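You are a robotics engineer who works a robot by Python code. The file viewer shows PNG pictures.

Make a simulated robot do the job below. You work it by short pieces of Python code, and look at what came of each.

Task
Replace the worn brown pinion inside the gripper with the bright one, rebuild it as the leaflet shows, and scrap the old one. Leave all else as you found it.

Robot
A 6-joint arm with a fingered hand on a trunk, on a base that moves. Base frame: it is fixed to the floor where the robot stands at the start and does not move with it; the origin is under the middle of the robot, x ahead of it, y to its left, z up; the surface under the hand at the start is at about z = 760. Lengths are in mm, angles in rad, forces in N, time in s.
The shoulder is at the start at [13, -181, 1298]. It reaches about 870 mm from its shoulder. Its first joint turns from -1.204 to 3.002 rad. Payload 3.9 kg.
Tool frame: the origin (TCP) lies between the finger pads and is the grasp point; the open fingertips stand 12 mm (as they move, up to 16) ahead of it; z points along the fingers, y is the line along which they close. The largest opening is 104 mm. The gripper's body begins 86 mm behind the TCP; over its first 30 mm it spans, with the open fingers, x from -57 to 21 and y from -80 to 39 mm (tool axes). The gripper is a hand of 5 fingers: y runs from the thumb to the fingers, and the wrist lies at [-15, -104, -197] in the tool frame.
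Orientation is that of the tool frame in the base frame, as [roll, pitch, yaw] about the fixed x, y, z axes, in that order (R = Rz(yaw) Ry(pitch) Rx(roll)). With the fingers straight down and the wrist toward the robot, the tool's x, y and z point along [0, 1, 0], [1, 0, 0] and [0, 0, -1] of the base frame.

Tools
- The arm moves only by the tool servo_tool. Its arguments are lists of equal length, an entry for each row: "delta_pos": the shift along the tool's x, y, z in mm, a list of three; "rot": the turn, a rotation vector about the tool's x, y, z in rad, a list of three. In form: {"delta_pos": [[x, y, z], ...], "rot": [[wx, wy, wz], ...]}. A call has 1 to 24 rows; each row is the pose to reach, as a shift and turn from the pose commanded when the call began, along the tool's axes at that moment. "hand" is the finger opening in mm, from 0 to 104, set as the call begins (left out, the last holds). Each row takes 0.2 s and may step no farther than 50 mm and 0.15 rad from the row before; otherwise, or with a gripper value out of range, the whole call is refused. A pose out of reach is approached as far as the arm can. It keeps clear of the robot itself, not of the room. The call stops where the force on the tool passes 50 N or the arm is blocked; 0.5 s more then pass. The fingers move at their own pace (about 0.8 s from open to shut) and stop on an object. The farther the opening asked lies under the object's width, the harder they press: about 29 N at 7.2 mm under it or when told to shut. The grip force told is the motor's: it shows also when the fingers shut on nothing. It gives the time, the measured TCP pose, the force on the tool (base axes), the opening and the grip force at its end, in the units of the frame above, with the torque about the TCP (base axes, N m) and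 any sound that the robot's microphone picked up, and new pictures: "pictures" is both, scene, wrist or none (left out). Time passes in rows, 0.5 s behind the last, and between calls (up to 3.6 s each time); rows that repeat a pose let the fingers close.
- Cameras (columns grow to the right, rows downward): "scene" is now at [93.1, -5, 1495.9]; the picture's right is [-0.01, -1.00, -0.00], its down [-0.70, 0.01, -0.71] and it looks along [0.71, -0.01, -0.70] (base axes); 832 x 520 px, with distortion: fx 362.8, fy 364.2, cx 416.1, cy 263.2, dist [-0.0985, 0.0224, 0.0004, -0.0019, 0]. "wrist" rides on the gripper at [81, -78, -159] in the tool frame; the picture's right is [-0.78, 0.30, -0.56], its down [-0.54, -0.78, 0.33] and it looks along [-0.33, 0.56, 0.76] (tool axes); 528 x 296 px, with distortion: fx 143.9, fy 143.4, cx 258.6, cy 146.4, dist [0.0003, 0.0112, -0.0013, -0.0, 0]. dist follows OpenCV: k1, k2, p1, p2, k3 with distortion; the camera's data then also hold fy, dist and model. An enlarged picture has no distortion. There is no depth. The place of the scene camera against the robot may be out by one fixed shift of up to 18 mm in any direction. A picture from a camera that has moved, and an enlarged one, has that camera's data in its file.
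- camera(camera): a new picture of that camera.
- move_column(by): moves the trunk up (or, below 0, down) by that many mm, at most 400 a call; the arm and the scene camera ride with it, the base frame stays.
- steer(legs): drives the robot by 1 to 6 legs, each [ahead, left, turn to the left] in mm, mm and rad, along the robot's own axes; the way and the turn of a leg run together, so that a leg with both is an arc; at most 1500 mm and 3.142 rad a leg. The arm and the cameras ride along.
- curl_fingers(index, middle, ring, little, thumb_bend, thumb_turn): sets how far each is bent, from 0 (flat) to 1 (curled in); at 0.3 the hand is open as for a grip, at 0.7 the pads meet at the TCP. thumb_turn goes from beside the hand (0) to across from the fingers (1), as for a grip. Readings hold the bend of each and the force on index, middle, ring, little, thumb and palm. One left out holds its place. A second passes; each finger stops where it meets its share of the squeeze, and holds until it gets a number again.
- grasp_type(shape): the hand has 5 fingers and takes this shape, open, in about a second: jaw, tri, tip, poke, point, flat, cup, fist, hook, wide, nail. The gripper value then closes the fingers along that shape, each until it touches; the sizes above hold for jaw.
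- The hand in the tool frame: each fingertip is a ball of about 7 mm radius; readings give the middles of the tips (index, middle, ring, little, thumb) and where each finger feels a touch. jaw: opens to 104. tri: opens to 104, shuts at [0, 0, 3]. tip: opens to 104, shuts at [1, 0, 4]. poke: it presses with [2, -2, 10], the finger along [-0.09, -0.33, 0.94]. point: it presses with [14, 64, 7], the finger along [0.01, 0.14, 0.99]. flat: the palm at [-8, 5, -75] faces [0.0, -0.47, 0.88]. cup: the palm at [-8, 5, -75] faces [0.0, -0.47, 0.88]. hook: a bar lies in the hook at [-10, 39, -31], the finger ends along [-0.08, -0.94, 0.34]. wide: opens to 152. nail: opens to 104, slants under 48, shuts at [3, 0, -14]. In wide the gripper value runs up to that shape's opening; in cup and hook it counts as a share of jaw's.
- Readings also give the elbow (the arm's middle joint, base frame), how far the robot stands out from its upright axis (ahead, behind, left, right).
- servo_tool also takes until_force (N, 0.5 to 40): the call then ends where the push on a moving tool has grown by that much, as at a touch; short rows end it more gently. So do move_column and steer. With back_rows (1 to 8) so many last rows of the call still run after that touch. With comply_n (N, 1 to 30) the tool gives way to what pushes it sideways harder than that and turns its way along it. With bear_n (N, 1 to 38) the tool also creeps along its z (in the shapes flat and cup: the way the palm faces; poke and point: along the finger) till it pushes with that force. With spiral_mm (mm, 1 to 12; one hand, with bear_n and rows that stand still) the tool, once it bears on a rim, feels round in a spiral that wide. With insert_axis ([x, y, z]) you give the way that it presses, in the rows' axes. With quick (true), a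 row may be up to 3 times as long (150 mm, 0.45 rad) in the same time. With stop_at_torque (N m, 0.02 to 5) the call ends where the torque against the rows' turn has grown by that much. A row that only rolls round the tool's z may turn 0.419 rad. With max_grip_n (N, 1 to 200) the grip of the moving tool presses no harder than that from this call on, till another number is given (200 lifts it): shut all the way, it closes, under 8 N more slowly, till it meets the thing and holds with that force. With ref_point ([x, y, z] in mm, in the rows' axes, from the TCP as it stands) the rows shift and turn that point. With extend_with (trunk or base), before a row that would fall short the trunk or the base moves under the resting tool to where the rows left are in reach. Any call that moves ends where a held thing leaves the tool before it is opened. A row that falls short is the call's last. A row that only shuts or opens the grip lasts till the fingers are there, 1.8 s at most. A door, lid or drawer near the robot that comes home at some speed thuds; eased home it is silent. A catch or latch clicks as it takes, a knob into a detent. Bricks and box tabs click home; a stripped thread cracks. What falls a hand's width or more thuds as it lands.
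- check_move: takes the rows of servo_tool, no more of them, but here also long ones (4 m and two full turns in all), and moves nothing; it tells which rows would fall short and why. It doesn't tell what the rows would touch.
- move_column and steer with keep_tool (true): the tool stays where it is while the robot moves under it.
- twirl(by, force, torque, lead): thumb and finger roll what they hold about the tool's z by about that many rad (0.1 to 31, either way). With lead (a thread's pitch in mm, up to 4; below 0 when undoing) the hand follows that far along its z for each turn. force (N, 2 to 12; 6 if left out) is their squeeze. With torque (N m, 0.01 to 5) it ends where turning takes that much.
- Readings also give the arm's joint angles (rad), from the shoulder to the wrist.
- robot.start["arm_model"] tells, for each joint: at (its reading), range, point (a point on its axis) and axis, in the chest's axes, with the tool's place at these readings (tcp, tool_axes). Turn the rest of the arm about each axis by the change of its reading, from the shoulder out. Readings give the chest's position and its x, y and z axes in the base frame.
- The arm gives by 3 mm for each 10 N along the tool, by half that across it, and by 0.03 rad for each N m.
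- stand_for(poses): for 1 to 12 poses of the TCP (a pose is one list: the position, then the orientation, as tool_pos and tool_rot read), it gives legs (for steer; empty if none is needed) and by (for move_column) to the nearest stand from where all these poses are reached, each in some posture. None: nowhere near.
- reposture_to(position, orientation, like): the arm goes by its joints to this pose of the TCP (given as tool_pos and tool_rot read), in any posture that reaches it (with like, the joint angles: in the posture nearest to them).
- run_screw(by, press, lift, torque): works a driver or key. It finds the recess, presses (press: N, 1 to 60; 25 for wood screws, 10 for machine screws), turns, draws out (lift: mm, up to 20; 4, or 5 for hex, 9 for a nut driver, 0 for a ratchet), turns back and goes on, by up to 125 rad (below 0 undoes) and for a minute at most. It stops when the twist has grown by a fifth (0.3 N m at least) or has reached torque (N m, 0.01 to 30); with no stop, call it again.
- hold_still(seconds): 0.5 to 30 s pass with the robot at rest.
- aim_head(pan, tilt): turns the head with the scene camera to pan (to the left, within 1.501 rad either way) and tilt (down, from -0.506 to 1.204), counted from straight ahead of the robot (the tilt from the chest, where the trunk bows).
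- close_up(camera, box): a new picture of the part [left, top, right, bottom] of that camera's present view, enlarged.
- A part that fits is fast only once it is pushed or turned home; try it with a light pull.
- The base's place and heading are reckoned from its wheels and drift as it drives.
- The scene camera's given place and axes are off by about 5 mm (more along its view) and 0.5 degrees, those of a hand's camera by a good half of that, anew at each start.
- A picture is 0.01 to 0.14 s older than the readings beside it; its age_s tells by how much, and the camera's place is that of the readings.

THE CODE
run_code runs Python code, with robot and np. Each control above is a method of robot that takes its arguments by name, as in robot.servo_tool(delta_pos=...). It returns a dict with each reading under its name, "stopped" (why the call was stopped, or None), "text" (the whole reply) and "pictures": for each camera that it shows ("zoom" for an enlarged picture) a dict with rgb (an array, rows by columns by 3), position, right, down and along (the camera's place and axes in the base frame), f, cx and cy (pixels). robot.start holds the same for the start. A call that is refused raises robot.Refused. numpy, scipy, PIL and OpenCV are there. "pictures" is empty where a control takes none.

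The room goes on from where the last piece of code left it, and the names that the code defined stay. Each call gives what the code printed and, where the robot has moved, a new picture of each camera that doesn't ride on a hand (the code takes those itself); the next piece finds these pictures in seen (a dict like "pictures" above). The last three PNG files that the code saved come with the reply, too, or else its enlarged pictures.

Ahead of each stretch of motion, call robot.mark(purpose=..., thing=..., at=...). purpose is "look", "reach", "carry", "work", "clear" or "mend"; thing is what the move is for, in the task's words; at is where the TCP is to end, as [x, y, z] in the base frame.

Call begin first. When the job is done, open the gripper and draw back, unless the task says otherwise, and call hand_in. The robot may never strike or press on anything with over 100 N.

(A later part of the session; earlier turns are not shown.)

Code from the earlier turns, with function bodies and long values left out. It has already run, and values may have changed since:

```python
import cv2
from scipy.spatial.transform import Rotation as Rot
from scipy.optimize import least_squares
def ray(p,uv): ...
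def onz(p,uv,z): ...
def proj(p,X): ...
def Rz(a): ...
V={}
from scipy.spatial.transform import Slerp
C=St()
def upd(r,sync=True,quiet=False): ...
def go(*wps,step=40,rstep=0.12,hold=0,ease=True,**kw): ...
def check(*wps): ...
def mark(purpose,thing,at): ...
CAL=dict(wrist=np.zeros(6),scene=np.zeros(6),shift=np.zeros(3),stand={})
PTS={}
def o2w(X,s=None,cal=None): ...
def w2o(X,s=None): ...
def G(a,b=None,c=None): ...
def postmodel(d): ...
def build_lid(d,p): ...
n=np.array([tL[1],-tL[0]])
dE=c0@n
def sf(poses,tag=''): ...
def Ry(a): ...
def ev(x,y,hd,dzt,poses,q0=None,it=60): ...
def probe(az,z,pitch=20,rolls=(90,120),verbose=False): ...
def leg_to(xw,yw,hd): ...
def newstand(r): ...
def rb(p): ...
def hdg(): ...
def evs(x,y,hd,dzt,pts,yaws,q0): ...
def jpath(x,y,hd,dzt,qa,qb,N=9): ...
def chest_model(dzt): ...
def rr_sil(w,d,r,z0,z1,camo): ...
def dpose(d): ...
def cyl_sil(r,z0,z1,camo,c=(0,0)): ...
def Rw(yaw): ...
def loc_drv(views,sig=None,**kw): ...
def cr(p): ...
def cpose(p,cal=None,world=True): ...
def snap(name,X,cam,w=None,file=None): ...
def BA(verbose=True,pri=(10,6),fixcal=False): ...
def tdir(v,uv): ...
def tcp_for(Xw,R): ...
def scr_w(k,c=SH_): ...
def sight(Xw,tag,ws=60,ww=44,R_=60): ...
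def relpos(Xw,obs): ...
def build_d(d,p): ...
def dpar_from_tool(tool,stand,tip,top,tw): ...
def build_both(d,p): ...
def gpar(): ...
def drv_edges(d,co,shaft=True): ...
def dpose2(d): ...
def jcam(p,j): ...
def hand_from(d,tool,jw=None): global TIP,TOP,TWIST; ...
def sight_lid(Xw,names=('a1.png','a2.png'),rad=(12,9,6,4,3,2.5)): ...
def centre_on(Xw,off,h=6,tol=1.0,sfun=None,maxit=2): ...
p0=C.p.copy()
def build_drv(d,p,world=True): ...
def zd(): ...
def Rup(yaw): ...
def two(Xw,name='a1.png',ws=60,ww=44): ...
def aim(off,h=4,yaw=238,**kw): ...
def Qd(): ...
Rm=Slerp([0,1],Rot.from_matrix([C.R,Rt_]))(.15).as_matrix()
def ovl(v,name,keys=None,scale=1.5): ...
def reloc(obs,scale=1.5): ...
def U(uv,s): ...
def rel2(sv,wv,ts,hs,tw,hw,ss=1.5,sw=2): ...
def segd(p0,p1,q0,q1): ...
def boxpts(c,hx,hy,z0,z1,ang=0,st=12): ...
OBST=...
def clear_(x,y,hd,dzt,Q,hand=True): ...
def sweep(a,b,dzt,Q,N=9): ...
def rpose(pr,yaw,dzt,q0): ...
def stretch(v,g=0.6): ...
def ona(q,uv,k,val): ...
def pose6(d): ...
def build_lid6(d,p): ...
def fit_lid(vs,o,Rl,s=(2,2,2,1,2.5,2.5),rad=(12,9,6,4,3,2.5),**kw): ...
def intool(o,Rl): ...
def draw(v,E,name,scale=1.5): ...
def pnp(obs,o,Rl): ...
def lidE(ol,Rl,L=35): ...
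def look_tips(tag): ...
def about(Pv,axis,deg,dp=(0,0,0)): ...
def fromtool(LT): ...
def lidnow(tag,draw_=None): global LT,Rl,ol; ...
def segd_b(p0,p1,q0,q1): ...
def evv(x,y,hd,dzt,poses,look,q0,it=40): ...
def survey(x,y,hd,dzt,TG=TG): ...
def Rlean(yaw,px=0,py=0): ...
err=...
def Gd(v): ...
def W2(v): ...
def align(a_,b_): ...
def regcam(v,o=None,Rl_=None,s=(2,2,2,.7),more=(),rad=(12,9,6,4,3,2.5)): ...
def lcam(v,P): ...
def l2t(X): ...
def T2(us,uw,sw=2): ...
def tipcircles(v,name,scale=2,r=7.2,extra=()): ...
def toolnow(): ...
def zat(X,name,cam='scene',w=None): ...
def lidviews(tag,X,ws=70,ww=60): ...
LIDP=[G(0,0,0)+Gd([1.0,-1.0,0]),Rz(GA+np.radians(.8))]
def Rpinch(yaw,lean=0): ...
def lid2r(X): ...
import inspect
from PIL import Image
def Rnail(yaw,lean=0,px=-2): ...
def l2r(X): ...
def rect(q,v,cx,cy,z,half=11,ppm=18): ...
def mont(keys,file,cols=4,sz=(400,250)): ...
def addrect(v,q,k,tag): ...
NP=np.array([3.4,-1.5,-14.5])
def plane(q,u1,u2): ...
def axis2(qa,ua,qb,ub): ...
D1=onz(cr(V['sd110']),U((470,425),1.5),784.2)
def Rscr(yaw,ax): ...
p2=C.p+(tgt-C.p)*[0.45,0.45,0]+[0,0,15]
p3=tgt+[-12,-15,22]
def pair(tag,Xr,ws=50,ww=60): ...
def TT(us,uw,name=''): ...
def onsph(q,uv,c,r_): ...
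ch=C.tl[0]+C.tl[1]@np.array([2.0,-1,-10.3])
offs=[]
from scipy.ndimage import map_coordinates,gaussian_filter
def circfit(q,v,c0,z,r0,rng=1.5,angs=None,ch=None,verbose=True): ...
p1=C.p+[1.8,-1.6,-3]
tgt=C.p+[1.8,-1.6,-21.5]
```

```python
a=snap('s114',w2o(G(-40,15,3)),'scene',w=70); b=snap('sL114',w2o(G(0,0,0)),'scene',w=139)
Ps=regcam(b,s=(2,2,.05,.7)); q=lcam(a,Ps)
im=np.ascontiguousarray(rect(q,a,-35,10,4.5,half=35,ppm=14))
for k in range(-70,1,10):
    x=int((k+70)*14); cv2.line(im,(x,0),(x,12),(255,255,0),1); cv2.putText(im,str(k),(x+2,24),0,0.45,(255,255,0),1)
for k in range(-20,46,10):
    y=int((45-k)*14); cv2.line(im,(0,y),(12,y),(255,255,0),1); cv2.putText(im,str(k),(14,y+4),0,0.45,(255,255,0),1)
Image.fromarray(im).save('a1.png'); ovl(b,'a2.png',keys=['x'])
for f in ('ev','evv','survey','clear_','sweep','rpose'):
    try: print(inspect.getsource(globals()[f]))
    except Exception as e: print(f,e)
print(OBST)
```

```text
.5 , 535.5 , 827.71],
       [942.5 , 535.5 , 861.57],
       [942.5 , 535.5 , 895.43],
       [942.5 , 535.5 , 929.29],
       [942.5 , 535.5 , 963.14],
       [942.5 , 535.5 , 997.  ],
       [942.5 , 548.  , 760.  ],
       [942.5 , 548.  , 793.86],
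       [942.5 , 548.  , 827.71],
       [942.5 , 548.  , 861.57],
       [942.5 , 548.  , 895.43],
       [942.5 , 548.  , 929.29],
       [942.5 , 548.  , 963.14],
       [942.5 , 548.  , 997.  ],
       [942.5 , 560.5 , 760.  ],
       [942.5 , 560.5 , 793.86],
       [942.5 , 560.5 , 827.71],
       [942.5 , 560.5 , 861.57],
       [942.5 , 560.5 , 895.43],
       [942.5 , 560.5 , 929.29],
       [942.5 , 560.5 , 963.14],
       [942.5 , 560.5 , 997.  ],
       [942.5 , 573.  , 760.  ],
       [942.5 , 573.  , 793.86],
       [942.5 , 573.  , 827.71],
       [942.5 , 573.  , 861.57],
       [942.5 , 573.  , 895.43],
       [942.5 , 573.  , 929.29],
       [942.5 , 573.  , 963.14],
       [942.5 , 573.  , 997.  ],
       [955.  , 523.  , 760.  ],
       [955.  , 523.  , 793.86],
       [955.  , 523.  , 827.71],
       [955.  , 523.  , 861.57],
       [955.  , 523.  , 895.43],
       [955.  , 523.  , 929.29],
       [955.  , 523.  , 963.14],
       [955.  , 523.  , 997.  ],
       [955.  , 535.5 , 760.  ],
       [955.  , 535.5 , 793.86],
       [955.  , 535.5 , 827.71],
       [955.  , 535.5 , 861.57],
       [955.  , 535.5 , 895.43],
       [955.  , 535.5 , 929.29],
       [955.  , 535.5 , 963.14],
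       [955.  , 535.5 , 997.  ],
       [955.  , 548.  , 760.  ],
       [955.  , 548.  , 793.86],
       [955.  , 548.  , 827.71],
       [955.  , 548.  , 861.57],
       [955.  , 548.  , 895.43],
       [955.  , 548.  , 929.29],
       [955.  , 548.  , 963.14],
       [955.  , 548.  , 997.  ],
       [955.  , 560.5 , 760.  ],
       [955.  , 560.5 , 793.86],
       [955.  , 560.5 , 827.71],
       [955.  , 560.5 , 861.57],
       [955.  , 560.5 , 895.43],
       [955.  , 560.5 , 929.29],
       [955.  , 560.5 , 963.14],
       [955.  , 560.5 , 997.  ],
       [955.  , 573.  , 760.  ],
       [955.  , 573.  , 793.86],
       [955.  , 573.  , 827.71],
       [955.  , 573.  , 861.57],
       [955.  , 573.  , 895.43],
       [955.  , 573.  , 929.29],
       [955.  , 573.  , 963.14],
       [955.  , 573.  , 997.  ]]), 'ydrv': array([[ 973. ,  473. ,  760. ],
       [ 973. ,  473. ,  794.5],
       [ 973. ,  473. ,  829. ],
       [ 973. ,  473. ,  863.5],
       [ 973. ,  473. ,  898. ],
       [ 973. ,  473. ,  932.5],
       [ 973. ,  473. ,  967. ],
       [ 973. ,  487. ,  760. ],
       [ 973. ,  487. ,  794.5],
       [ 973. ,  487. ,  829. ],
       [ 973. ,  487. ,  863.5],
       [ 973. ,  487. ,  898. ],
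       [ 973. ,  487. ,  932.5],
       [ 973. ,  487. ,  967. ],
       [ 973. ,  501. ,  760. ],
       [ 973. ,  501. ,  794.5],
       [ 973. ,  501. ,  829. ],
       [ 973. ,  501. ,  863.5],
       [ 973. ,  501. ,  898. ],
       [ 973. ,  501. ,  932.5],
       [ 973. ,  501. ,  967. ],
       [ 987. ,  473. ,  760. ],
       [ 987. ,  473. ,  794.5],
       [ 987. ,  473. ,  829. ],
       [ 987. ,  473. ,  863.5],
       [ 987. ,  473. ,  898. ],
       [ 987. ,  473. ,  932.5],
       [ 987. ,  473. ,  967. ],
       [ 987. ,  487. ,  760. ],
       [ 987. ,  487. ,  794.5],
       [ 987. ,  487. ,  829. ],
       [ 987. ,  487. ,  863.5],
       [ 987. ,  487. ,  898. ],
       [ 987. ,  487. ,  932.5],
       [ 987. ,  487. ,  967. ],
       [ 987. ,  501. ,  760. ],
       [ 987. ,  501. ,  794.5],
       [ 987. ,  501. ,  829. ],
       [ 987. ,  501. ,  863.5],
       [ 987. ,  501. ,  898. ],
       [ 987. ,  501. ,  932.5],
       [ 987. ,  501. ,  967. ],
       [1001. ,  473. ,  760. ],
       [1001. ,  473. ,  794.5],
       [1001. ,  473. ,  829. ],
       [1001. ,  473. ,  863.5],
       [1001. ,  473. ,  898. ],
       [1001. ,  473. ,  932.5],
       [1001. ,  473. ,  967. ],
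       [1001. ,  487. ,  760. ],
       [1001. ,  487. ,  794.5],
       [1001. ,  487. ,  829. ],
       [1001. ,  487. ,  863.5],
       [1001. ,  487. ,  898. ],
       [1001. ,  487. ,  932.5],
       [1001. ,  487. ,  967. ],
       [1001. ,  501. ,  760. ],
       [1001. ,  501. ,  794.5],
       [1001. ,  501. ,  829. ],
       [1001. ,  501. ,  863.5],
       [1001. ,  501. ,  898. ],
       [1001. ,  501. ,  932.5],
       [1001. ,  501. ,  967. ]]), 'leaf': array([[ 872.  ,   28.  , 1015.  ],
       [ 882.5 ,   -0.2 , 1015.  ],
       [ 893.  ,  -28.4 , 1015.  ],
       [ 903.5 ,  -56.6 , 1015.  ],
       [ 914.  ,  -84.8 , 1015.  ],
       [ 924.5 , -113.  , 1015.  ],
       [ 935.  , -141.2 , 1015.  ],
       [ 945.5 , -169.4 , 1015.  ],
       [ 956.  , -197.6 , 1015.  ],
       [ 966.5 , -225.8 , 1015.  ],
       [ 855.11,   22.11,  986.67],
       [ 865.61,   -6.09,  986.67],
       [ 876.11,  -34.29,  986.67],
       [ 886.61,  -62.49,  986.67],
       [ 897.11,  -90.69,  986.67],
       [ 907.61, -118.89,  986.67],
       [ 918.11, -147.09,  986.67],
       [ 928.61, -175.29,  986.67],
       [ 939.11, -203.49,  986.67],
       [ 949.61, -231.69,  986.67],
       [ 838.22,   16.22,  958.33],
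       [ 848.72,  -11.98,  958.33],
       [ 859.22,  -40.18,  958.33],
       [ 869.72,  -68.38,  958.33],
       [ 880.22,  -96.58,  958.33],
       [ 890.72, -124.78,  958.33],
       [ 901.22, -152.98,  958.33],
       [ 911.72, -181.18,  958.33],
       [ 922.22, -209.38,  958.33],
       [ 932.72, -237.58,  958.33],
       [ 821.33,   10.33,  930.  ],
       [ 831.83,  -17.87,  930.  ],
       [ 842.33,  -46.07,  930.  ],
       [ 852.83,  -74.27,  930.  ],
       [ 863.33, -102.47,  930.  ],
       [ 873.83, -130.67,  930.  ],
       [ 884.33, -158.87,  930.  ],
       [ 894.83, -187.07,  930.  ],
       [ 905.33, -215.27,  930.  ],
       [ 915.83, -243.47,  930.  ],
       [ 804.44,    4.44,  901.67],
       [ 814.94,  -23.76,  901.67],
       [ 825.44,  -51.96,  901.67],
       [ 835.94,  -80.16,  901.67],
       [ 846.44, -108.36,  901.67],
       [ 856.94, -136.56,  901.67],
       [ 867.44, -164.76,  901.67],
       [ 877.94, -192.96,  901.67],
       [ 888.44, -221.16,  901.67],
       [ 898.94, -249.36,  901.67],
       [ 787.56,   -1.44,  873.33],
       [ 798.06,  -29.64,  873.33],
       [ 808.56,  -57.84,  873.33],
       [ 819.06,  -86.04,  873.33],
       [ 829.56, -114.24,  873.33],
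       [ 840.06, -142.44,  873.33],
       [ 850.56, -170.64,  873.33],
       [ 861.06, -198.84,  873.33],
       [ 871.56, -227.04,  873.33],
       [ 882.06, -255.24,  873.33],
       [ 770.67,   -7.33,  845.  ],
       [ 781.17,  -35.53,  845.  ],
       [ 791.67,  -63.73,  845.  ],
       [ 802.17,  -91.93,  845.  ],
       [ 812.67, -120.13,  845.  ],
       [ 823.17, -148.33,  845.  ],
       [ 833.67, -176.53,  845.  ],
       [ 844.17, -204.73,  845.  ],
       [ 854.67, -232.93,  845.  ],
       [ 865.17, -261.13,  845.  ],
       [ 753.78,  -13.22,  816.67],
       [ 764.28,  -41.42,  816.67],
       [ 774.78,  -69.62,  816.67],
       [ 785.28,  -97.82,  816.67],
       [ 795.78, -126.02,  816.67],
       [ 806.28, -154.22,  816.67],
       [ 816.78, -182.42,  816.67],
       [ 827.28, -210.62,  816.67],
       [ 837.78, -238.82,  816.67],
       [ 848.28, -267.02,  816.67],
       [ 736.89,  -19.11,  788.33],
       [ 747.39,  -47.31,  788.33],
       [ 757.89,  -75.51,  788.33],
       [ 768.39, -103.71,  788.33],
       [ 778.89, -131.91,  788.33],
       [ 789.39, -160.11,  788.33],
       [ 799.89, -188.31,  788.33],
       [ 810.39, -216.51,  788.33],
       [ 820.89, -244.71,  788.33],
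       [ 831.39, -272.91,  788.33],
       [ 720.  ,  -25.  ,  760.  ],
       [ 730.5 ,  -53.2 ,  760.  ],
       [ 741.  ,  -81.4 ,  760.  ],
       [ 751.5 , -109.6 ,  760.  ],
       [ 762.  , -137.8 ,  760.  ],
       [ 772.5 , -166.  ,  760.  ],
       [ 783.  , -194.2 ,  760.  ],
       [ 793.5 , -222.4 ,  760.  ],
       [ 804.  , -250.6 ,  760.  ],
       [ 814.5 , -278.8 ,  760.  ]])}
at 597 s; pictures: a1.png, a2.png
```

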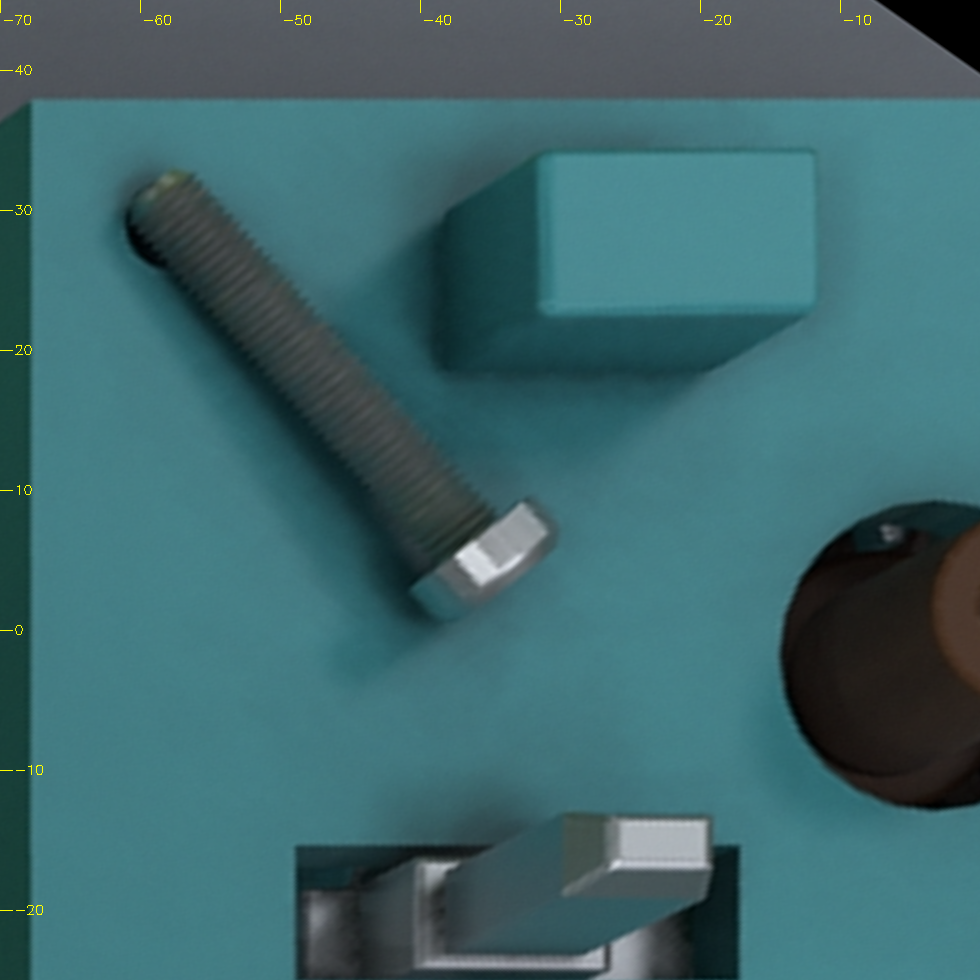

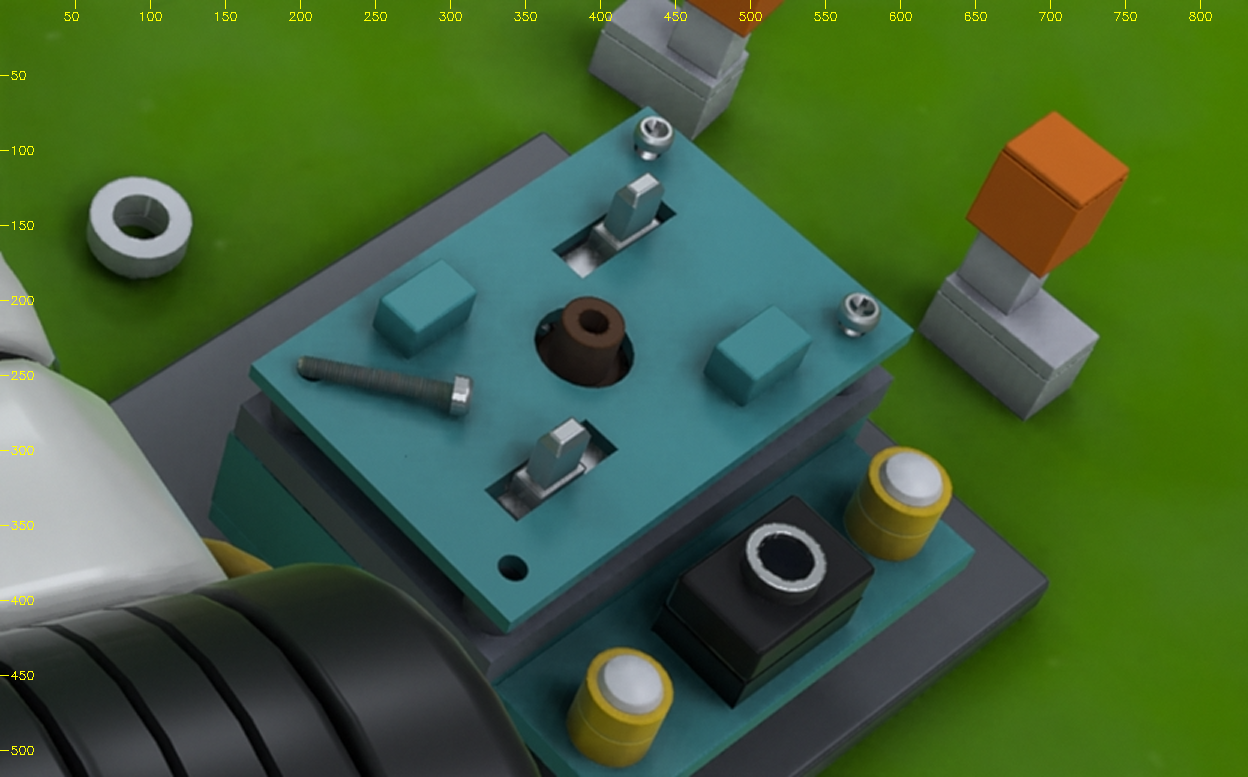

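```python
ST=(-22.5,349.5,10.3,-50)
qn=np.array(C.r['joint angles']); print(qn)
def table(X,yaws,leans,px=0,st=ST,look=None,NPp=NP):
    for ln in leans:
        ps=[(np.array(X)-Rlean(y_,px,ln)@NPp,Rlean(y_,px,ln)) for y_ in yaws]
        qi=np.array([[.4,.5,0,1.6,.4,-1.4,-np.radians(y_-st[2]-100)*.8] for y_ in yaws])
        Q,err,marg,sv,vis,el=evv(*st,ps,[X if look is None else look]*len(ps),qi,it=60)
        print('lean',ln,' '.join('%d:%s'%(y_,('m%.2f/v%d'%(m,v) if e<.5 else '--')) for y_,e,m,v in zip(yaws,err,marg,vis)))
    return Q
print('pick'); Q=table(G(-35.2,5.2,7),[30,40,50,60,72],[0,8]); print(Q.round(2))
print('d2'); Q=table(np.array(PTS['d2'])+[0,0,28],range(0,200,20),[0,-20,-35,-45,-55],look=PTS['d2']); print(Q.round(2))
print('lug'); Q=table(G(-26,0,28),range(20,110,15),[-20,-35,-45,-55],look=G(-26,20,0))
```

```text
[ 0.75 -0.14  0.    0.9   0.43 -1.   -0.58]
pick
lean 0 30:m0.27/v-17 40:m0.29/v-26 50:m0.32/v-30 60:m0.37/v-27 72:m0.45/v-13
lean 8 30:m0.28/v-35 40:m0.32/v-39 50:m0.38/v-29 60:m0.45/v-14 72:m0.43/v1
[[ 0.11 -0.12  0.    1.88 -0.67 -1.57  1.13]
 [ 0.07 -0.08  0.    1.94 -0.56 -1.51  0.98]
 [ 0.04 -0.03  0.    2.   -0.43 -1.47  0.84]
 [ 0.01  0.05  0.    2.04 -0.27 -1.44  0.72]
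 [-0.02  0.15  0.    2.08 -0.07 -1.41  0.59]]
d2
lean 0 0:-- 20:-- 40:-- 60:m0.11/v-28 80:m0.13/v-37 100:m0.18/v-10 120:m0.24/v18 140:m0.30/v8 160:-- 180:--
lean -20 0:-- 20:-- 40:-- 60:-- 80:-- 100:m0.11/v-27 120:m0.13/v-32 140:m0.19/v-6 160:m0.26/v4 180:--
lean -35 0:-- 20:-- 40:-- 60:-- 80:-- 100:-- 120:m0.09/v-16 140:m0.12/v-24 160:m0.21/v2 180:m0.30/v10
lean -45 0:-- 20:-- 40:-- 60:-- 80:-- 100:-- 120:m0.09/v-5 140:m0.10/v-47 160:m0.17/v-16 180:m0.29/v-1
lean -55 0:-- 20:-- 40:-- 60:-- 80:-- 100:-- 120:m0.10/v9 140:m0.12/v-29 160:m0.14/v-35 180:m0.28/v-14
[[ 1.14 -0.23  0.    0.23 -0.39 -1.98  1.73]
 [ 1.07 -0.32  0.    0.23 -0.74 -1.81  1.42]
 [ 1.46 -0.38  0.    0.03 -0.9  -1.34  1.48]
 [ 1.56 -0.4   0.    0.03 -1.07 -1.3   1.41]
 [ 1.41 -0.39  0.    0.03 -1.35 -1.2   1.28]
 [ 1.19 -0.34  0.    0.03 -1.61 -1.01  1.08]
 [ 0.8  -0.3   0.    0.31 -1.6  -0.71  0.57]
 [ 0.58 -0.29  0.    0.73 -1.18 -0.39 -0.11]
 [ 0.52 -0.26  0.    1.04 -0.05 -0.46 -1.37]
 [ 0.56 -0.12  0.    1.12  0.6  -0.74 -1.98]]
lug
lean -20 20:m0.03/v13 35:m0.18/v8 50:m0.26/v-4 65:m0.27/v-24 80:m0.32/v-34 95:m0.40/v-15
lean -35 20:-- 35:m0.11/v25 50:m0.23/v15 65:m0.21/v4 80:m0.21/v-19 95:m0.24/v-45
lean -45 20:-- 35:m0.06/v29 50:m0.22/v22 65:m0.18/v10 80:m0.17/v-3 95:m0.18/v-25
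lean -55 20:-- 35:m0.03/v34 50:m0.21/v25 65:m0.17/v17 80:m0.15/v3 95:m0.15/v-11
at 597 s; pictures: none, as the robot has not moved
```

```python
def useviews(tag):
    Ps=regcam(V['sL'+tag],s=(2,2,.05,.7)); Pw=regcam(V['wL'+tag]); p,R=V['w'+tag]['tool']
    C.qs=lcam(V['s'+tag],Ps); C.qw=lcam(V['w'+tag],Pw); C.tl=((o2w(p)-Pw[0])@Pw[1],Pw[1].T@Rz(CAL['stand'][C.stand][2])@R)
useviews('109')
print('index DIP cap'); T2((436,148),(722,60))
print('mid DIP cap'); T2((690,97),(895,252))
print('thumb IP cap'); T2((817,365),(595,512))
useviews('108'); print('index DIP cap'); T2((361,182),(641,0)); print('mid'); T2((676,135),(917,272))
useviews('102'); print('index DIP cap'); T2((358,210),(632,22)); print('mid'); T2((643,139),(884,286))
useviews('106'); print('mid'); T2((594,170),(817,258))
X=onz(C.qs,U((277,138),1.5),17); print([l2t(onz(C.qs,U((277,138),1.5),z_)).round(1) for z_ in (14,17,20,23)])
# joint radius: mid joint outline in the wrist view
for uv in [(752,315),(878,175),(790,380),(840,392)]:
    o,v=ray(C.qw,U(uv,2)); ot=l2t(o); vt=v@C.tl[1]; print(uv,(ot+vt*(-3.5-ot[0])/vt[0]).round(1))
```

```text
n [223] med 0.36 x=466.49(0.15) y=110.81(0.12) z=852.33(0.05) yaw=-56.49(0.20)
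n [260] med 0.15 x=468.62(0.52) y=110.56(0.16) z=852.81(0.82) yaw=-56.47(0.17)
index DIP cap
lid [-67.7  -9.4  54.6] tool [ 10.5  22.  -16.3] err 0.4
mid DIP cap
lid [-51.6 -31.6  79. ] tool [ -1.6  -2.3 -41. ] err 0.2
thumb IP cap
lid [-54.2 -61.8  58. ] tool [ 10.1 -31.9 -22.4] err 0.2
n [141] med 0.34 x=466.33(0.23) y=110.83(0.17) z=852.33(0.05) yaw=-56.50(0.23)
n [171] med 0.22 x=467.73(0.51) y=111.62(0.18) z=852.67(0.63) yaw=-56.41(0.21)
index DIP cap
lid [-66.1  -8.   10.7] tool [  8.4  23.3 -11.7] err 0.2
mid
lid [-52.  -32.4  39.3] tool [ -1.6  -2.4 -41. ] err 0.2
n [146] med 0.38 x=466.24(0.23) y=110.85(0.17) z=852.33(0.05) yaw=-56.55(0.24)
n [186] med 0.39 x=466.13(0.45) y=111.47(0.19) z=854.00(0.57) yaw=-56.41(0.20)
index DIP cap
lid [-66.5  -9.5  17.5] tool [  9.8  20.9 -15.6] err 0.3
mid
lid [-50.3 -28.6  41.5] tool [ -1.2  -1.7 -39.5] err 0.6
n [138] med 0.39 x=466.20(0.24) y=110.83(0.18) z=852.33(0.05) yaw=-56.50(0.24)
n [120] med 0.19 x=467.89(0.54) y=109.89(0.20) z=853.01(0.58) yaw=-56.38(0.28)
mid
lid [-53.2 -25.9  25.5] tool [ -1.9   2.8 -32.2] err 0.2
[array([ 10.1,  32. , -20. ]), array([ 11.8,  31.6, -23.2]), array([ 13.5,  31.1, -26.4]), array([ 15.2,  30.7, -29.6])]
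(752, 315) [ -3.5   1.  -24.2]
(878, 175) [ -3.5   9.6 -34.6]
(790, 380) [ -3.5  -5.5 -31. ]
(840, 392) [ -3.5  -7.6 -36.9]
at 597 s; pictures: none, as the robot has not moved
```

```python
NP=np.array([3.5,-1.5,-14.5])
RB=Rnail(48,-11,-2)
ey=Gd(np.cos(np.radians(15.3)),np.sin(np.radians(15.3)),0); ey=W2(ey)
Hd=w2o(Ps[0]+Ps[1]@np.array([-35.3,5.2,0])); print(Hd,ey,RB[:,1])
tgt=Hd+[0,0,7.5+16]-ey*5.0-RB@NP
p0=C.p.copy(); p1=p0+[-3,-3,30]; p2=p0+(tgt-p0)*[0.3,0.3,0]+[0,0,95]; p3=tgt+[25,25,28]
Rm=Slerp([0,1],Rot.from_matrix([C.R,RB]))([0.3,0.9]).as_matrix()
check((p1,),(p2,Rm[0]),(p3,Rm[1]),(tgt,RB))
Q,err,marg,sv,el=ev(*ST,[(o2w(p),Rz(CAL['stand'][C.stand][2])@R) for p,R in ((p1,C.R),(p2,Rm[0]),(p3,Rm[1]),(tgt,RB))],np.array([qn,[.5,0,0,1.4,.2,-1.2,0],[.1,0,0,1.8,-.4,-1.5,.7],[.1,0,0,1.8,-.4,-1.5,.8]])); print(Q.round(2),err.round(1)); 
for q_ in Q: print(clear_(*ST,q_,hand=False))
```

```text
Traceback (most recent call last):
  File "code244", line 3, in <module>
    ey=Gd(np.cos(np.radians(15.3)),np.sin(np.radians(15.3)),0); ey=W2(ey)
TypeError: Gd() takes 1 positional argument but 3 were given
at 597 s; pictures: none, as the robot has not moved
```

```python
ey=W2(Gd([np.cos(np.radians(15.3)),np.sin(np.radians(15.3)),0]))
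Hd=w2o(Ps[0]+Ps[1]@np.array([-35.3,5.2,0])); print(Hd,ey,RB[:,1])
tgt=Hd+[0,0,7.5+16]-ey*5.0-RB@NP
p0=C.p.copy(); p1=p0+[-3,-3,30]; p2=p0+(tgt-p0)*[0.3,0.3,0]+[0,0,95]; p3=tgt+[25,25,28]
Rm=Slerp([0,1],Rot.from_matrix([C.R,RB]))([0.3,0.9]).as_matrix()
print(p1,p2,p3,tgt)
check((p1,),(p2,Rm[0]),(p3,Rm[1]),(tgt,RB))
Q,err,marg,sv,el=ev(*ST,[(o2w(p),Rz(CAL['stand'][C.stand][2])@R) for p,R in ((p1,C.R),(p2,Rm[0]),(p3,Rm[1]),(tgt,RB))],np.array([qn,[.5,0,0,1.4,.2,-1.2,0],[.1,0,0,1.8,-.4,-1.5,.7],[.1,0,0,1.8,-.4,-1.5,.8]])); print(Q.round(2),err.round(1)); 
for q_ in Q: print(clear_(*ST,q_,hand=False))
```

```text
[463.38 132.28 852.32] [ 0.72 -0.69  0.  ] [ 0.73 -0.69  0.03]
[648.46 394.41 827.67] [593.1  317.15 892.67] [481.93 154.88 890.31] [456.93 129.88 862.31]
would fall short: row 2, 3, 4 (row 2: the arm would meet the robot's body; short by 3.0 mm and 0.017 rad; another posture of the arm reaches the last pose; with extend_with the robot looks for a place from which the rows are in reach)
[[ 0.73 -0.15  0.    1.04  0.4  -1.11 -0.53]
 [ 0.49 -0.22  0.    1.61 -0.08 -1.38 -0.09]
 [ 0.26 -0.2   0.    1.86 -0.73 -1.6   0.5 ]
 [ 0.18 -0.16  0.    1.84 -0.79 -1.61  0.66]] [0. 0. 0. 0.]
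{'A': 38}
{'A': 63}
{}
{'A': 88, 'grip': 89}
at 597 s; pictures: scene
```

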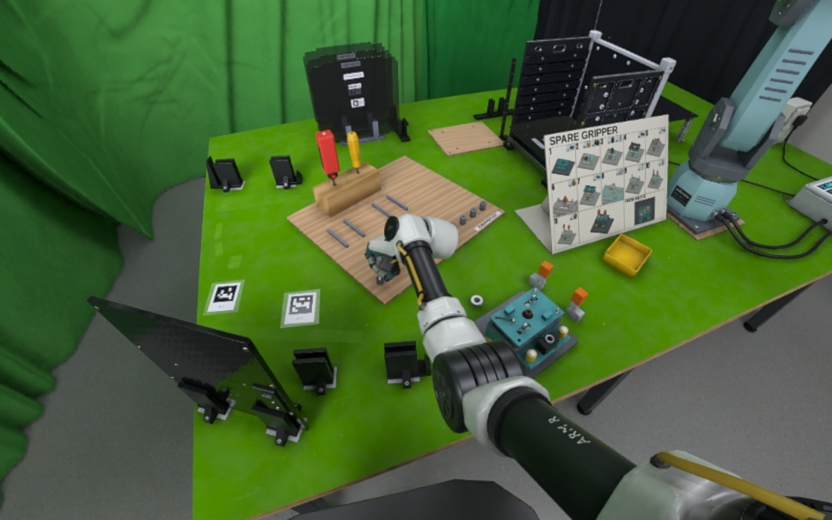

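```python
RM=Rnail(110,0,-2)
for yw,ln in ((48,-11),(55,-11),(48,0),(60,-11),(50,-45),(42,-45)):
    R_=Rnail(yw,ln,-2); print(yw,ln,end=' ')
    check((p1,),(p2,),(p3,RM),(tgt+[0,0,10],Rnail(75,ln/2,-2)),(tgt,R_),(tgt-[0,0,16]+[-8,8,0],R_))
```

```text
48 -11 would fall short: row 5, 6 (row 5: the arm would meet the robot's body; short by 7.0 mm and 0.332 rad; another posture of the arm reaches the last pose; with extend_with the robot looks for a place from which the rows are in reach)
55 -11 would fall short: row 5, 6 (row 5: the arm would meet the robot's body; short by 6.0 mm and 0.227 rad; another posture of the arm reaches the last pose; with extend_with the robot looks for a place from which the rows are in reach)
48 0 would fall short: row 5, 6 (row 5: the arm would meet the robot's body; short by 2.0 mm and 0.087 rad; the last pose is in reach with the trunk moved by 100.0 mm; with extend_with the robot looks for a place from which the rows are in reach)
60 -11 would fall short: row 5, 6 (row 5: the arm would meet the robot's body; short by 5.0 mm and 0.14 rad; another posture of the arm reaches the last pose; with extend_with the robot looks for a place from which the rows are in reach)
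50 -45 would fall short: row 4, 5, 6 (row 4: the arm would meet the robot's body; short by 14.0 mm and 0.244 rad; another posture of the arm reaches the last pose; with extend_with the robot looks for a place from which the rows are in reach)
42 -45 would fall short: row 4, 5, 6 (row 4: the arm would meet the robot's body; short by 14.0 mm and 0.244 rad; another posture of the arm reaches the last pose; with extend_with the robot looks for a place from which the rows are in reach)
at 597 s; pictures: scene
```

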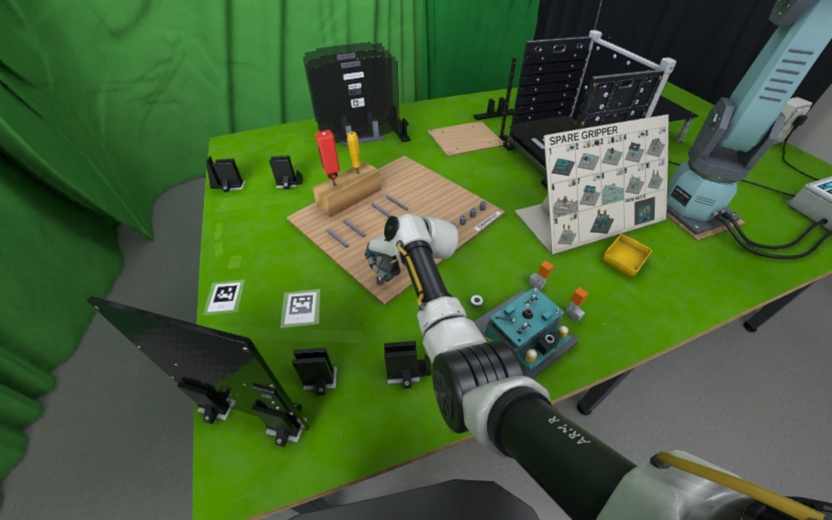

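```python
Rh=Rz(CAL['stand'][C.stand][2])
def qof(poses,st=ST,qi=None):
    qi=np.array([[.2,0.1,0,1.8,-.4,-1.5,.7]]*len(poses)) if qi is None else qi
    return ev(*st,poses,qi)
Q,err,marg,sv,el=qof([(o2w(tgt),Rh@Rnail(53,0,-2)),(o2w(tgt),Rh@Rnail(68,-11,-2)),(o2w(tgt+[0,0,10]),Rh@Rnail(75,-17,-2)),(o2w(p2),Rh@Rm[0])]); print(Q.round(2)); 
c_,Rc_=chest_model(-50); print(((el-[ST[0],ST[1],0])@Rz(np.radians(ST[2]))).round())
PZ=[(G(-38,3,23)-Rlean(48,-2,-11)@NP,Rlean(48,-2,-11)),(G(-47,-1.5,7)-Rlean(48,-2,-11)@NP,Rlean(48,-2,-11)),(G(-21,-8,30)-Rlean(45,0,-50)@NP,Rlean(45,0,-50)),(G(-24,15,42)-Rlean(45,0,-8)@NP,Rlean(45,0,-8))]
LK=[G(-35,5,4),G(-47,-1,4),G(-25,18,2),G(-25,18,2)]
res=[]
for x in (-60,-22,20,60):
  for y in (200,250,300,350,400,450):
    for hd in (-10,0,10,20,30,40):
      for dz in (-50,30):
        if dE-n@[x,y]<220: continue
        Q,err,marg,sv,vis,el=evv(x,y,hd,dz,PZ,LK,np.array([[.2,0.1,0,1.8,-.4,-1.5,.7]]*4))
        if err.max()<.5 and marg.min()>.08: res.append((round(Q[:,1].min(),2),x,y,hd,dz,round(marg.min(),2),vis.round().tolist(),Q[:,1].round(2).tolist(),round(dE-n@[x,y])))
res.sort(reverse=True)
for r_ in res[:25]: print(r_)
```

```text
[[ 0.09 -0.09  0.    2.   -0.56 -1.53  0.68]
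 [ 0.1  -0.12  0.    1.98 -0.58 -1.49  0.35]
 [ 0.11 -0.15  0.    1.99 -0.62 -1.47  0.18]
 [ 0.49 -0.22  0.    1.61 -0.08 -1.38 -0.09]]
[[  68. -154.  919.]
 [  72. -146.  920.]
 [  75. -135.  922.]
 [ 190. -110.  970.]]
(np.float64(0.42), -60, 450, 30, 30, np.float64(0.16), [-25.0, -39.0, 6.0, 1.0], [0.68, 0.62, 0.42, 0.79], 247)
(np.float64(0.31), -60, 400, 30, 30, np.float64(0.12), [-30.0, -37.0, 16.0, -16.0], [0.48, 0.44, 0.31, 0.57], 263)
(np.float64(0.28), -60, 450, 20, -50, np.float64(0.11), [-23.0, -35.0, 22.0, -12.0], [0.51, 0.47, 0.28, 0.57], 247)
(np.float64(0.23), -60, 450, 20, 30, np.float64(0.29), [-31.0, -37.0, 20.0, -20.0], [0.39, 0.36, 0.23, 0.45], 247)
(np.float64(0.21), -60, 350, 30, 30, np.float64(0.1), [-23.0, -23.0, 21.0, -29.0], [0.3, 0.27, 0.21, 0.38], 279)
(np.float64(0.16), -60, 400, 20, -50, np.float64(0.09), [-26.0, -26.0, 24.0, -32.0], [0.29, 0.26, 0.16, 0.36], 263)
(np.float64(0.13), -60, 400, 20, 30, np.float64(0.25), [-23.0, -24.0, 21.0, -31.0], [0.23, 0.2, 0.13, 0.29], 263)
(np.float64(0.12), -22, 400, 20, 30, np.float64(0.2), [-21.0, -23.0, 17.0, -33.0], [0.22, 0.19, 0.12, 0.28], 227)
(np.float64(0.11), -60, 300, 30, 30, np.float64(0.09), [-10.0, -9.0, 23.0, -28.0], [0.15, 0.12, 0.11, 0.21], 295)
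(np.float64(0.07), -60, 450, 10, -50, np.float64(0.25), [-27.0, -26.0, 24.0, -36.0], [0.19, 0.17, 0.07, 0.23], 247)
(np.float64(0.06), -60, 450, 10, 30, np.float64(0.41), [-24.0, -27.0, 20.0, -32.0], [0.16, 0.14, 0.06, 0.19], 247)
(np.float64(0.03), -60, 350, 20, 30, np.float64(0.22), [-11.0, -13.0, 21.0, -28.0], [0.08, 0.06, 0.03, 0.14], 279)
(np.float64(0.01), -22, 350, 20, 30, np.float64(0.18), [-16.0, -19.0, 18.0, -30.0], [0.05, 0.03, 0.01, 0.11], 243)
(np.float64(-0.03), -60, 400, 10, 30, np.float64(0.37), [-13.0, -16.0, 21.0, -30.0], [0.02, 0.0, -0.03, 0.06], 263)
(np.float64(-0.03), -60, 400, 10, -50, np.float64(0.23), [-19.0, -14.0, 24.0, -35.0], [0.03, 0.0, -0.03, 0.07], 263)
(np.float64(-0.05), -22, 400, 10, 30, np.float64(0.33), [-19.0, -23.0, 17.0, -32.0], [0.0, -0.01, -0.05, 0.05], 227)
(np.float64(-0.05), -22, 400, 10, -50, np.float64(0.2), [-22.0, -20.0, 21.0, -36.0], [0.01, -0.02, -0.05, 0.06], 227)
(np.float64(-0.07), -60, 300, 20, 30, np.float64(0.2), [-5.0, -8.0, 23.0, -18.0], [-0.05, -0.07, -0.06, -0.0], 295)
(np.float64(-0.09), -60, 450, 0, 30, np.float64(0.31), [-17.0, -20.0, 20.0, -33.0], [-0.04, -0.05, -0.09, -0.01], 247)
(np.float64(-0.11), -60, 450, 0, -50, np.float64(0.29), [-22.0, -17.0, 24.0, -35.0], [-0.05, -0.06, -0.11, -0.02], 247)
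(np.float64(-0.12), -22, 300, 20, 30, np.float64(0.16), [-10.0, -13.0, 20.0, -17.0], [-0.1, -0.12, -0.09, -0.04], 259)
(np.float64(-0.12), -60, 350, 10, 30, np.float64(0.28), [-9.0, -12.0, 22.0, -20.0], [-0.11, -0.12, -0.12, -0.07], 279)
(np.float64(-0.15), -22, 350, 10, 30, np.float64(0.25), [-15.0, -19.0, 18.0, -20.0], [-0.14, -0.15, -0.14, -0.1], 243)
(np.float64(-0.15), -60, 350, 10, -50, np.float64(0.2), [-7.0, -11.0, 25.0, -20.0], [-0.13, -0.15, -0.13, -0.08], 279)
(np.float64(-0.18), -60, 400, 0, 30, np.float64(0.23), [-12.0, -16.0, 21.0, -23.0], [-0.16, -0.17, -0.18, -0.13], 263)
at 597 s; pictures: none, as the robot has not moved
```

```python
PD=[(np.array(PTS['d2'])+[0,0,dz]-Rlean(y_,-6,ln)@NP,Rlean(y_,-6,ln)) for y_,ln,dz in ((135,8,22),(135,8,50),(145,0,22),(125,10,22))]
for hd in (20,24,28):
  for dz in (-10,10,30):
    Q,err,marg,sv,vis,el=evv(-22.5,349.5,hd,dz,PZ+PD,LK+[PTS['d2']]*4,np.array([[.2,0.1,0,1.8,-.4,-1.5,.7]]*4+[[.7,0,0,1,.4,-1,-.5]]*4))
    print(hd,dz,'err',err.round(0),'m',marg.round(2),'q2',Q[:,1].round(2),'q4',Q[4:,3].round(2),'vis',vis.round())
print(Q.round(2))
```

```text
20 -10 err [0. 0. 0. 0. 0. 0. 0. 0.] m [0.36 0.4  0.11 0.27 0.51 0.51 0.5  0.49] q2 [0.06 0.03 0.02 0.12 0.11 0.11 0.1  0.09] q4 [0.58 0.79 0.59 0.75] vis [-13. -18.  20. -33.   6.  26.   2.   1.]
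20 10 err [0. 0. 0. 0. 5. 0. 4. 0.] m [0.41 0.43 0.15 0.33 0.19 0.51 0.2  0.49] q2 [0.05 0.03 0.01 0.12 0.11 0.11 0.1  0.09] q4 [0.23 0.63 0.24 0.56] vis [-14. -19.  19. -31.   2.  23.  -1.  -2.]
20 30 err [ 0.  0.  0.  0. 14.  1. 13.  4.] m [0.45 0.43 0.18 0.39 0.17 0.28 0.18 0.19] q2 [0.05 0.02 0.01 0.11 0.11 0.11 0.1  0.09] q4 [0.2  0.31 0.22 0.23] vis [-16. -19.  18. -30.  -2.  20.  -1.  -7.]
24 -10 err [0. 0. 0. 0. 0. 0. 0. 0.] m [0.3  0.35 0.05 0.22 0.58 0.59 0.57 0.56] q2 [0.15 0.12 0.09 0.23 0.18 0.19 0.17 0.16] q4 [0.77 0.92 0.77 0.88] vis [-17. -19.  20. -38.   6.  26.   2.   1.]
24 10 err [0. 0. 0. 0. 0. 0. 0. 0.] m [0.36 0.41 0.09 0.28 0.54 0.58 0.55 0.55] q2 [0.14 0.11 0.08 0.21 0.18 0.18 0.17 0.15] q4 [0.57 0.8  0.59 0.75] vis [-14. -19.  19. -35.   4.  24.   1.  -2.]
24 30 err [0. 0. 0. 0. 5. 0. 4. 0.] m [0.42 0.46 0.13 0.34 0.21 0.58 0.22 0.53] q2 [0.13 0.1  0.08 0.2  0.17 0.18 0.17 0.15] q4 [0.24 0.66 0.26 0.57] vis [-16. -19.  18. -33.  -0.  20.  -1.  -4.]
28 -10 err [0. 0. 2. 0. 0. 0. 0. 0.] m [0.25 0.3  0.   0.17 0.66 0.67 0.65 0.63] q2 [0.25 0.21 0.16 0.35 0.26 0.27 0.25 0.23] q4 [0.9  1.03 0.9  0.99] vis [-21. -19.  21. -36.   6.  26.   2.   1.]
28 10 err [0. 0. 0. 0. 0. 0. 0. 0.] m [0.31 0.36 0.04 0.24 0.65 0.66 0.64 0.63] q2 [0.24 0.2  0.15 0.32 0.25 0.26 0.24 0.22] q4 [0.76 0.92 0.77 0.87] vis [-17. -19.  19. -36.   4.  24.   1.  -1.]
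28 30 err [0. 0. 0. 0. 0. 0. 0. 0.] m [0.37 0.42 0.08 0.3  0.54 0.65 0.56 0.62] q2 [0.22 0.18 0.15 0.3  0.24 0.25 0.23 0.22] q4 [0.58 0.81 0.59 0.75] vis [-17. -19.  18. -34.   2.  20.   1.  -4.]
[[-0.14  0.22  0.    1.86 -0.48 -1.64  1.15]
 [-0.16  0.18  0.    1.83 -0.52 -1.59  1.16]
 [ 0.19  0.15  0.    1.33 -0.82 -1.93  0.77]
 [-0.1   0.3   0.    1.88 -0.36 -1.71  1.21]
 [ 0.74  0.24  0.    0.58  0.82 -0.79 -0.79]
 [ 0.66  0.25  0.    0.81  0.74 -0.89 -0.64]
 [ 0.74  0.23  0.    0.59  0.8  -0.81 -0.98]
 [ 0.64  0.22  0.    0.75  0.67 -0.74 -0.48]]
at 597 s; pictures: none, as the robot has not moved
```

```python
mark('clear','lid screw (front left)',p1)
r=go((C.p,),hold=1,hand=30)
pa=np.array([500,175,905.]); RA=Rnail(100,0,-2)
p2=p0+(pa-p0)*[0.4,0.4,0]+[0,0,85]
check((p1,),(p2,),(pa,RA))
r=go((p1,),step=12)
mark('mend','lid screw (back left)',pa)
r=go((p2,),(pa,RA),step=42,hand=16.5)
r=upd(robot.move_column(by=60,keep_tool=True))
r=robot.steer(legs=[[0,0,float(np.radians(12.7))]],keep_tool=True); upd(r); newstand(r)
a=snap('s115',w2o([720,300,785]),'scene',w=180); ovl(a,'a1.png',keys=['d1','d2','h1','h2','h3','h4','pin','bF'])
b=snap('s115b',w2o(G(0,0,0)),'scene',w=139); ovl(b,'a2.png',keys=['sFR','sBR','brg'])
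```

```text
t 598.5 pos [651.  396.8 793.7] rpy [171.94  -8.54 131.95] F [0.2, 0.2, -0.7] M [0.0, -0.01, 0.03] w 31.0 gf 0.1 ff [0.1, 0.1, 0.0, 0.0, 0.0, 0.0] stop None
   > mean force: [-0.2, -0.33, -0.26]
   > joints allow a turn about the tool's z of: [0.524, -0.349]
   > stops so far: 2
every row is in reach
t 599.7 pos [647.2 394.  824.7] rpy [171.94  -8.54 131.95] F [0.1, 0.0, -0.7] M [0.01, 0.0, 0.02] w 30.3 gf 0.0 ff [0.0, 0.1, 0.0, 0.0, 0.0, 0.0] stop None
   > joints allow a turn about the tool's z of: [0.524, -0.524]
   > stops so far: 2
t 602.1 pos [499.  173.4 902. ] rpy [178.19   0.23  98.38] F [0.6, 0.5, -0.2] M [-0.01, -0.01, -0.01] w 16.1 gf 0.0 ff [0.1, 0.1, 0.0, 0.0, 0.1, 0.1] stop None
   > joints allow a turn about the tool's z of: [0.524, -1.571]
   > stops so far: 2
t 603.8 pos [499.8 172.6 900.5] rpy [178.19   0.23  98.38] F [-0.4, 0.7, -0.4] M [-0.02, 0.0, -0.01] w 16.1 gf 0.0 ff [0.0, 0.0, 0.0, 0.0, 0.1, 0.0] stop None
   > stops so far: 2
t 606.2 pos [500.2 173.7 901. ] rpy [178.02   0.11  98.78] F [0.1, -0.5, 0.2] M [0.0, -0.04, -0.02] w 16.1 gf 0.1 ff [0.1, 0.0, 0.1, 0.0, 0.1, 0.1] stop None
   > stops so far: 2
stand 13 (-3.4, 353.5, 0.376) [-18.88  -3.7    0.03]
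at 606 s; pictures: scene, a1.png, a2.png
```

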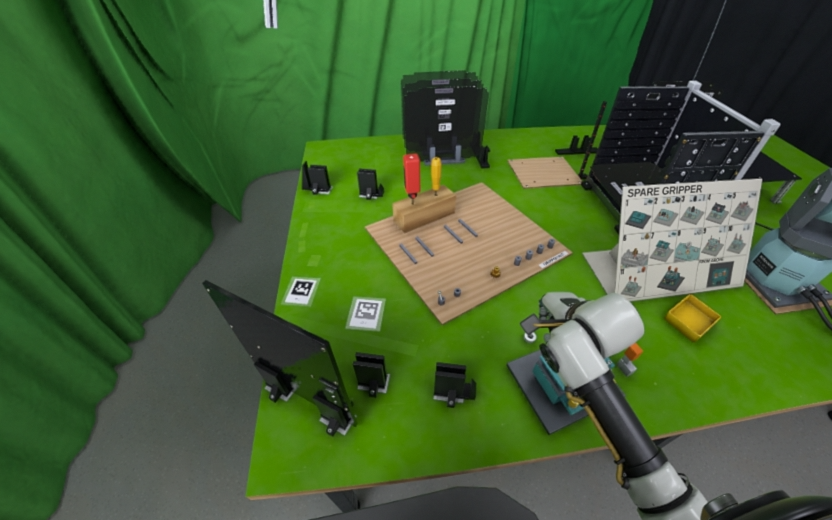

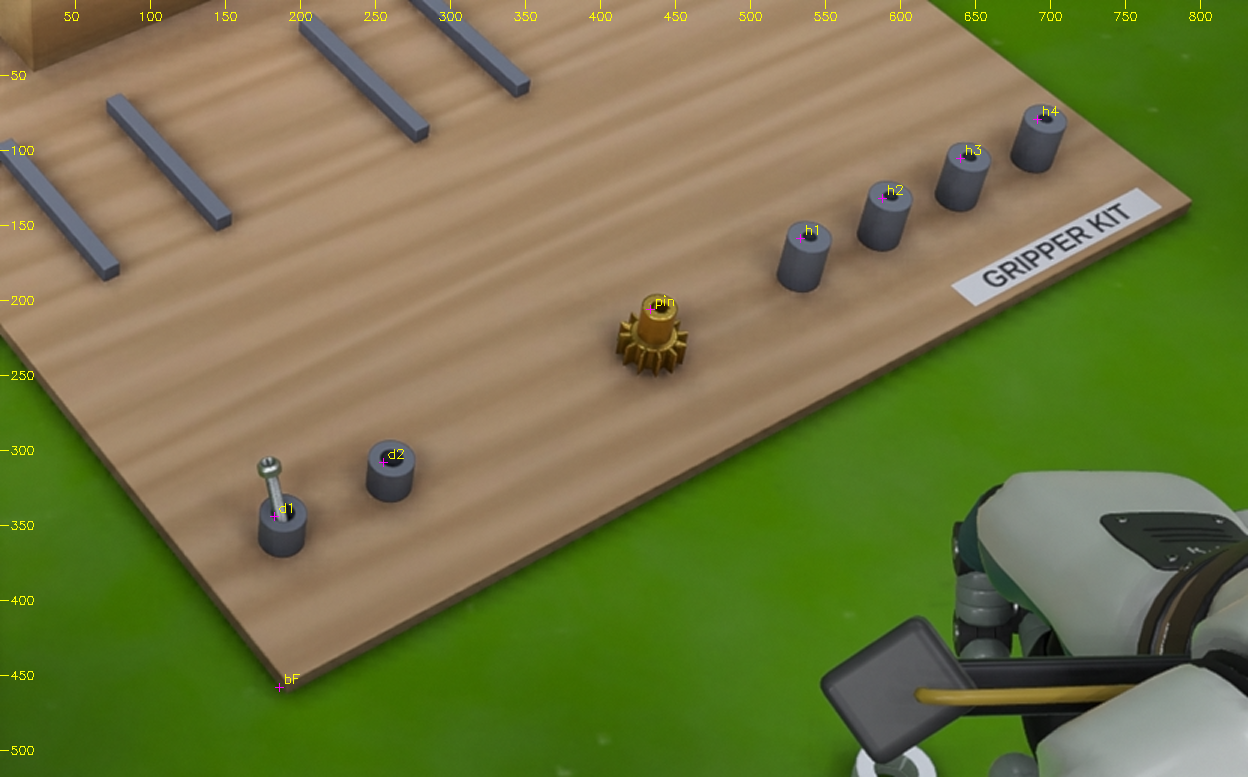

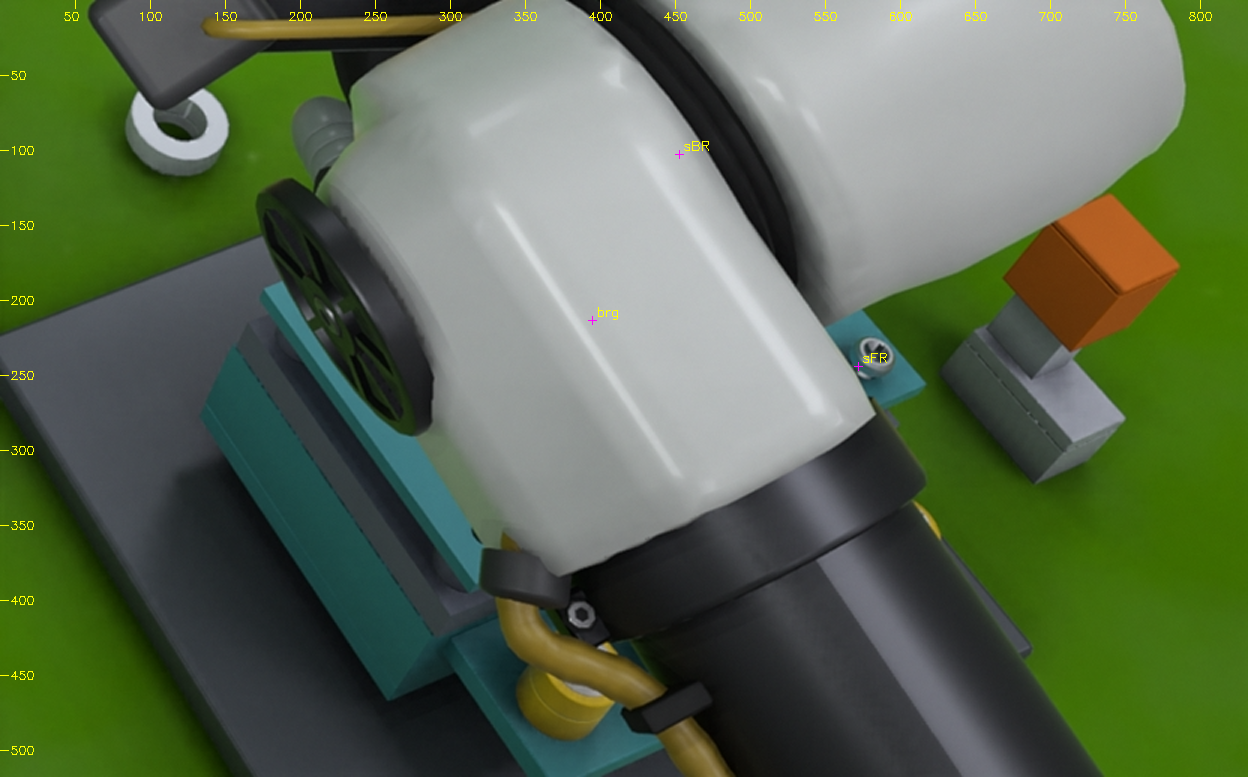

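```python
reloc({'s115':{'d1':(283,514),'d2':(392,458),'h1':(810,236),'h2':(890,196),'h3':(969,156),'h4':(1046,118),'pin':(661,307)},'s115b':{tuple(G(55.2,-31.05,7.5)):(875,353)}})
def wlid(tag,X,ww=70,P0=None,scene=False,ws=70):
    g=w2o(G(0,0,0)); B_=snap('wL'+tag,g,'wrist',w=200); c=snap('w'+tag,w2o(X),'wrist',w=ww)
    Pw=regcam(B_,*(P0 or (None,None)),s=(3,3,1.5,1)); p,R=toolnow()
    C.qw=lcam(c,Pw); C.tl=((o2w(p)-Pw[0])@Pw[1],Pw[1].T@Rz(CAL['stand'][C.stand][2])@R); C.Pw=Pw
    ovl(c,'a2.png',keys=['x'],scale=2)
    if scene: a=snap('s'+tag,w2o(X),'scene',w=ws); ovl(a,'a1.png',keys=['x'])
RB=Rnail(48,-11,-2)
ey=W2(Gd([np.cos(np.radians(15.3)),np.sin(np.radians(15.3)),0]))
Hd=w2o(LIDP[0]+LIDP[1]@np.array([-35.3,5.2,0]))+[0.8,-0.8,0]
tgt=Hd+[0,0,7.5+16]-ey*5.0-RB@NP; print(C.p,tgt)
pm=(C.p+tgt)/2+[0,0,12]
check((pm,Rnail(65,-7,-2)),(tgt,RB))
mark('mend','lid screw (back left)',tgt)
r=go((pm,Rnail(65,-7,-2)),(tgt,RB),step=20,rstep=0.13)
wlid('116',G(-40,8,8),ww=90,scene=True)
ft=np.array(C.r['fingertips'])
for i in (0,4): print(i,ft[i],(C.tl[0]+C.tl[1]@ft[i]).round(1))
```

```text
stand 13 change [-2.03  2.79  1.08] rms mm 0.22 world [-24.31 352.6 ] 23.394366388875177 gap 244.4337723857368
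[500.2 173.7 901. ] [458.27 126.39 862.32]
every row is in reach
t 609.0 pos [456.2 126.6 862.9] rpy [178.25  11.    46.47] F [-0.2, -0.3, 0.0] M [0.02, 0.01, 0.01] w 16.1 gf 0.0 ff [0.0, 0.0, 0.1, 0.0, 0.0, 0.1] stop None
   > joints allow a turn about the tool's z of: [0.698, -2.793]
   > stops so far: 2
n [383] med 0.20 x=465.71(0.12) y=111.42(0.40) z=853.35(0.55) yaw=-56.74(0.16)
0 [  2.7  16.7 -12.9] [-21.9   7.4  21.9]
4 [  3.2 -16.6 -14.7] [-54.3  -0.6  22.6]
at 609 s; pictures: scene, a2.png, a1.png
```

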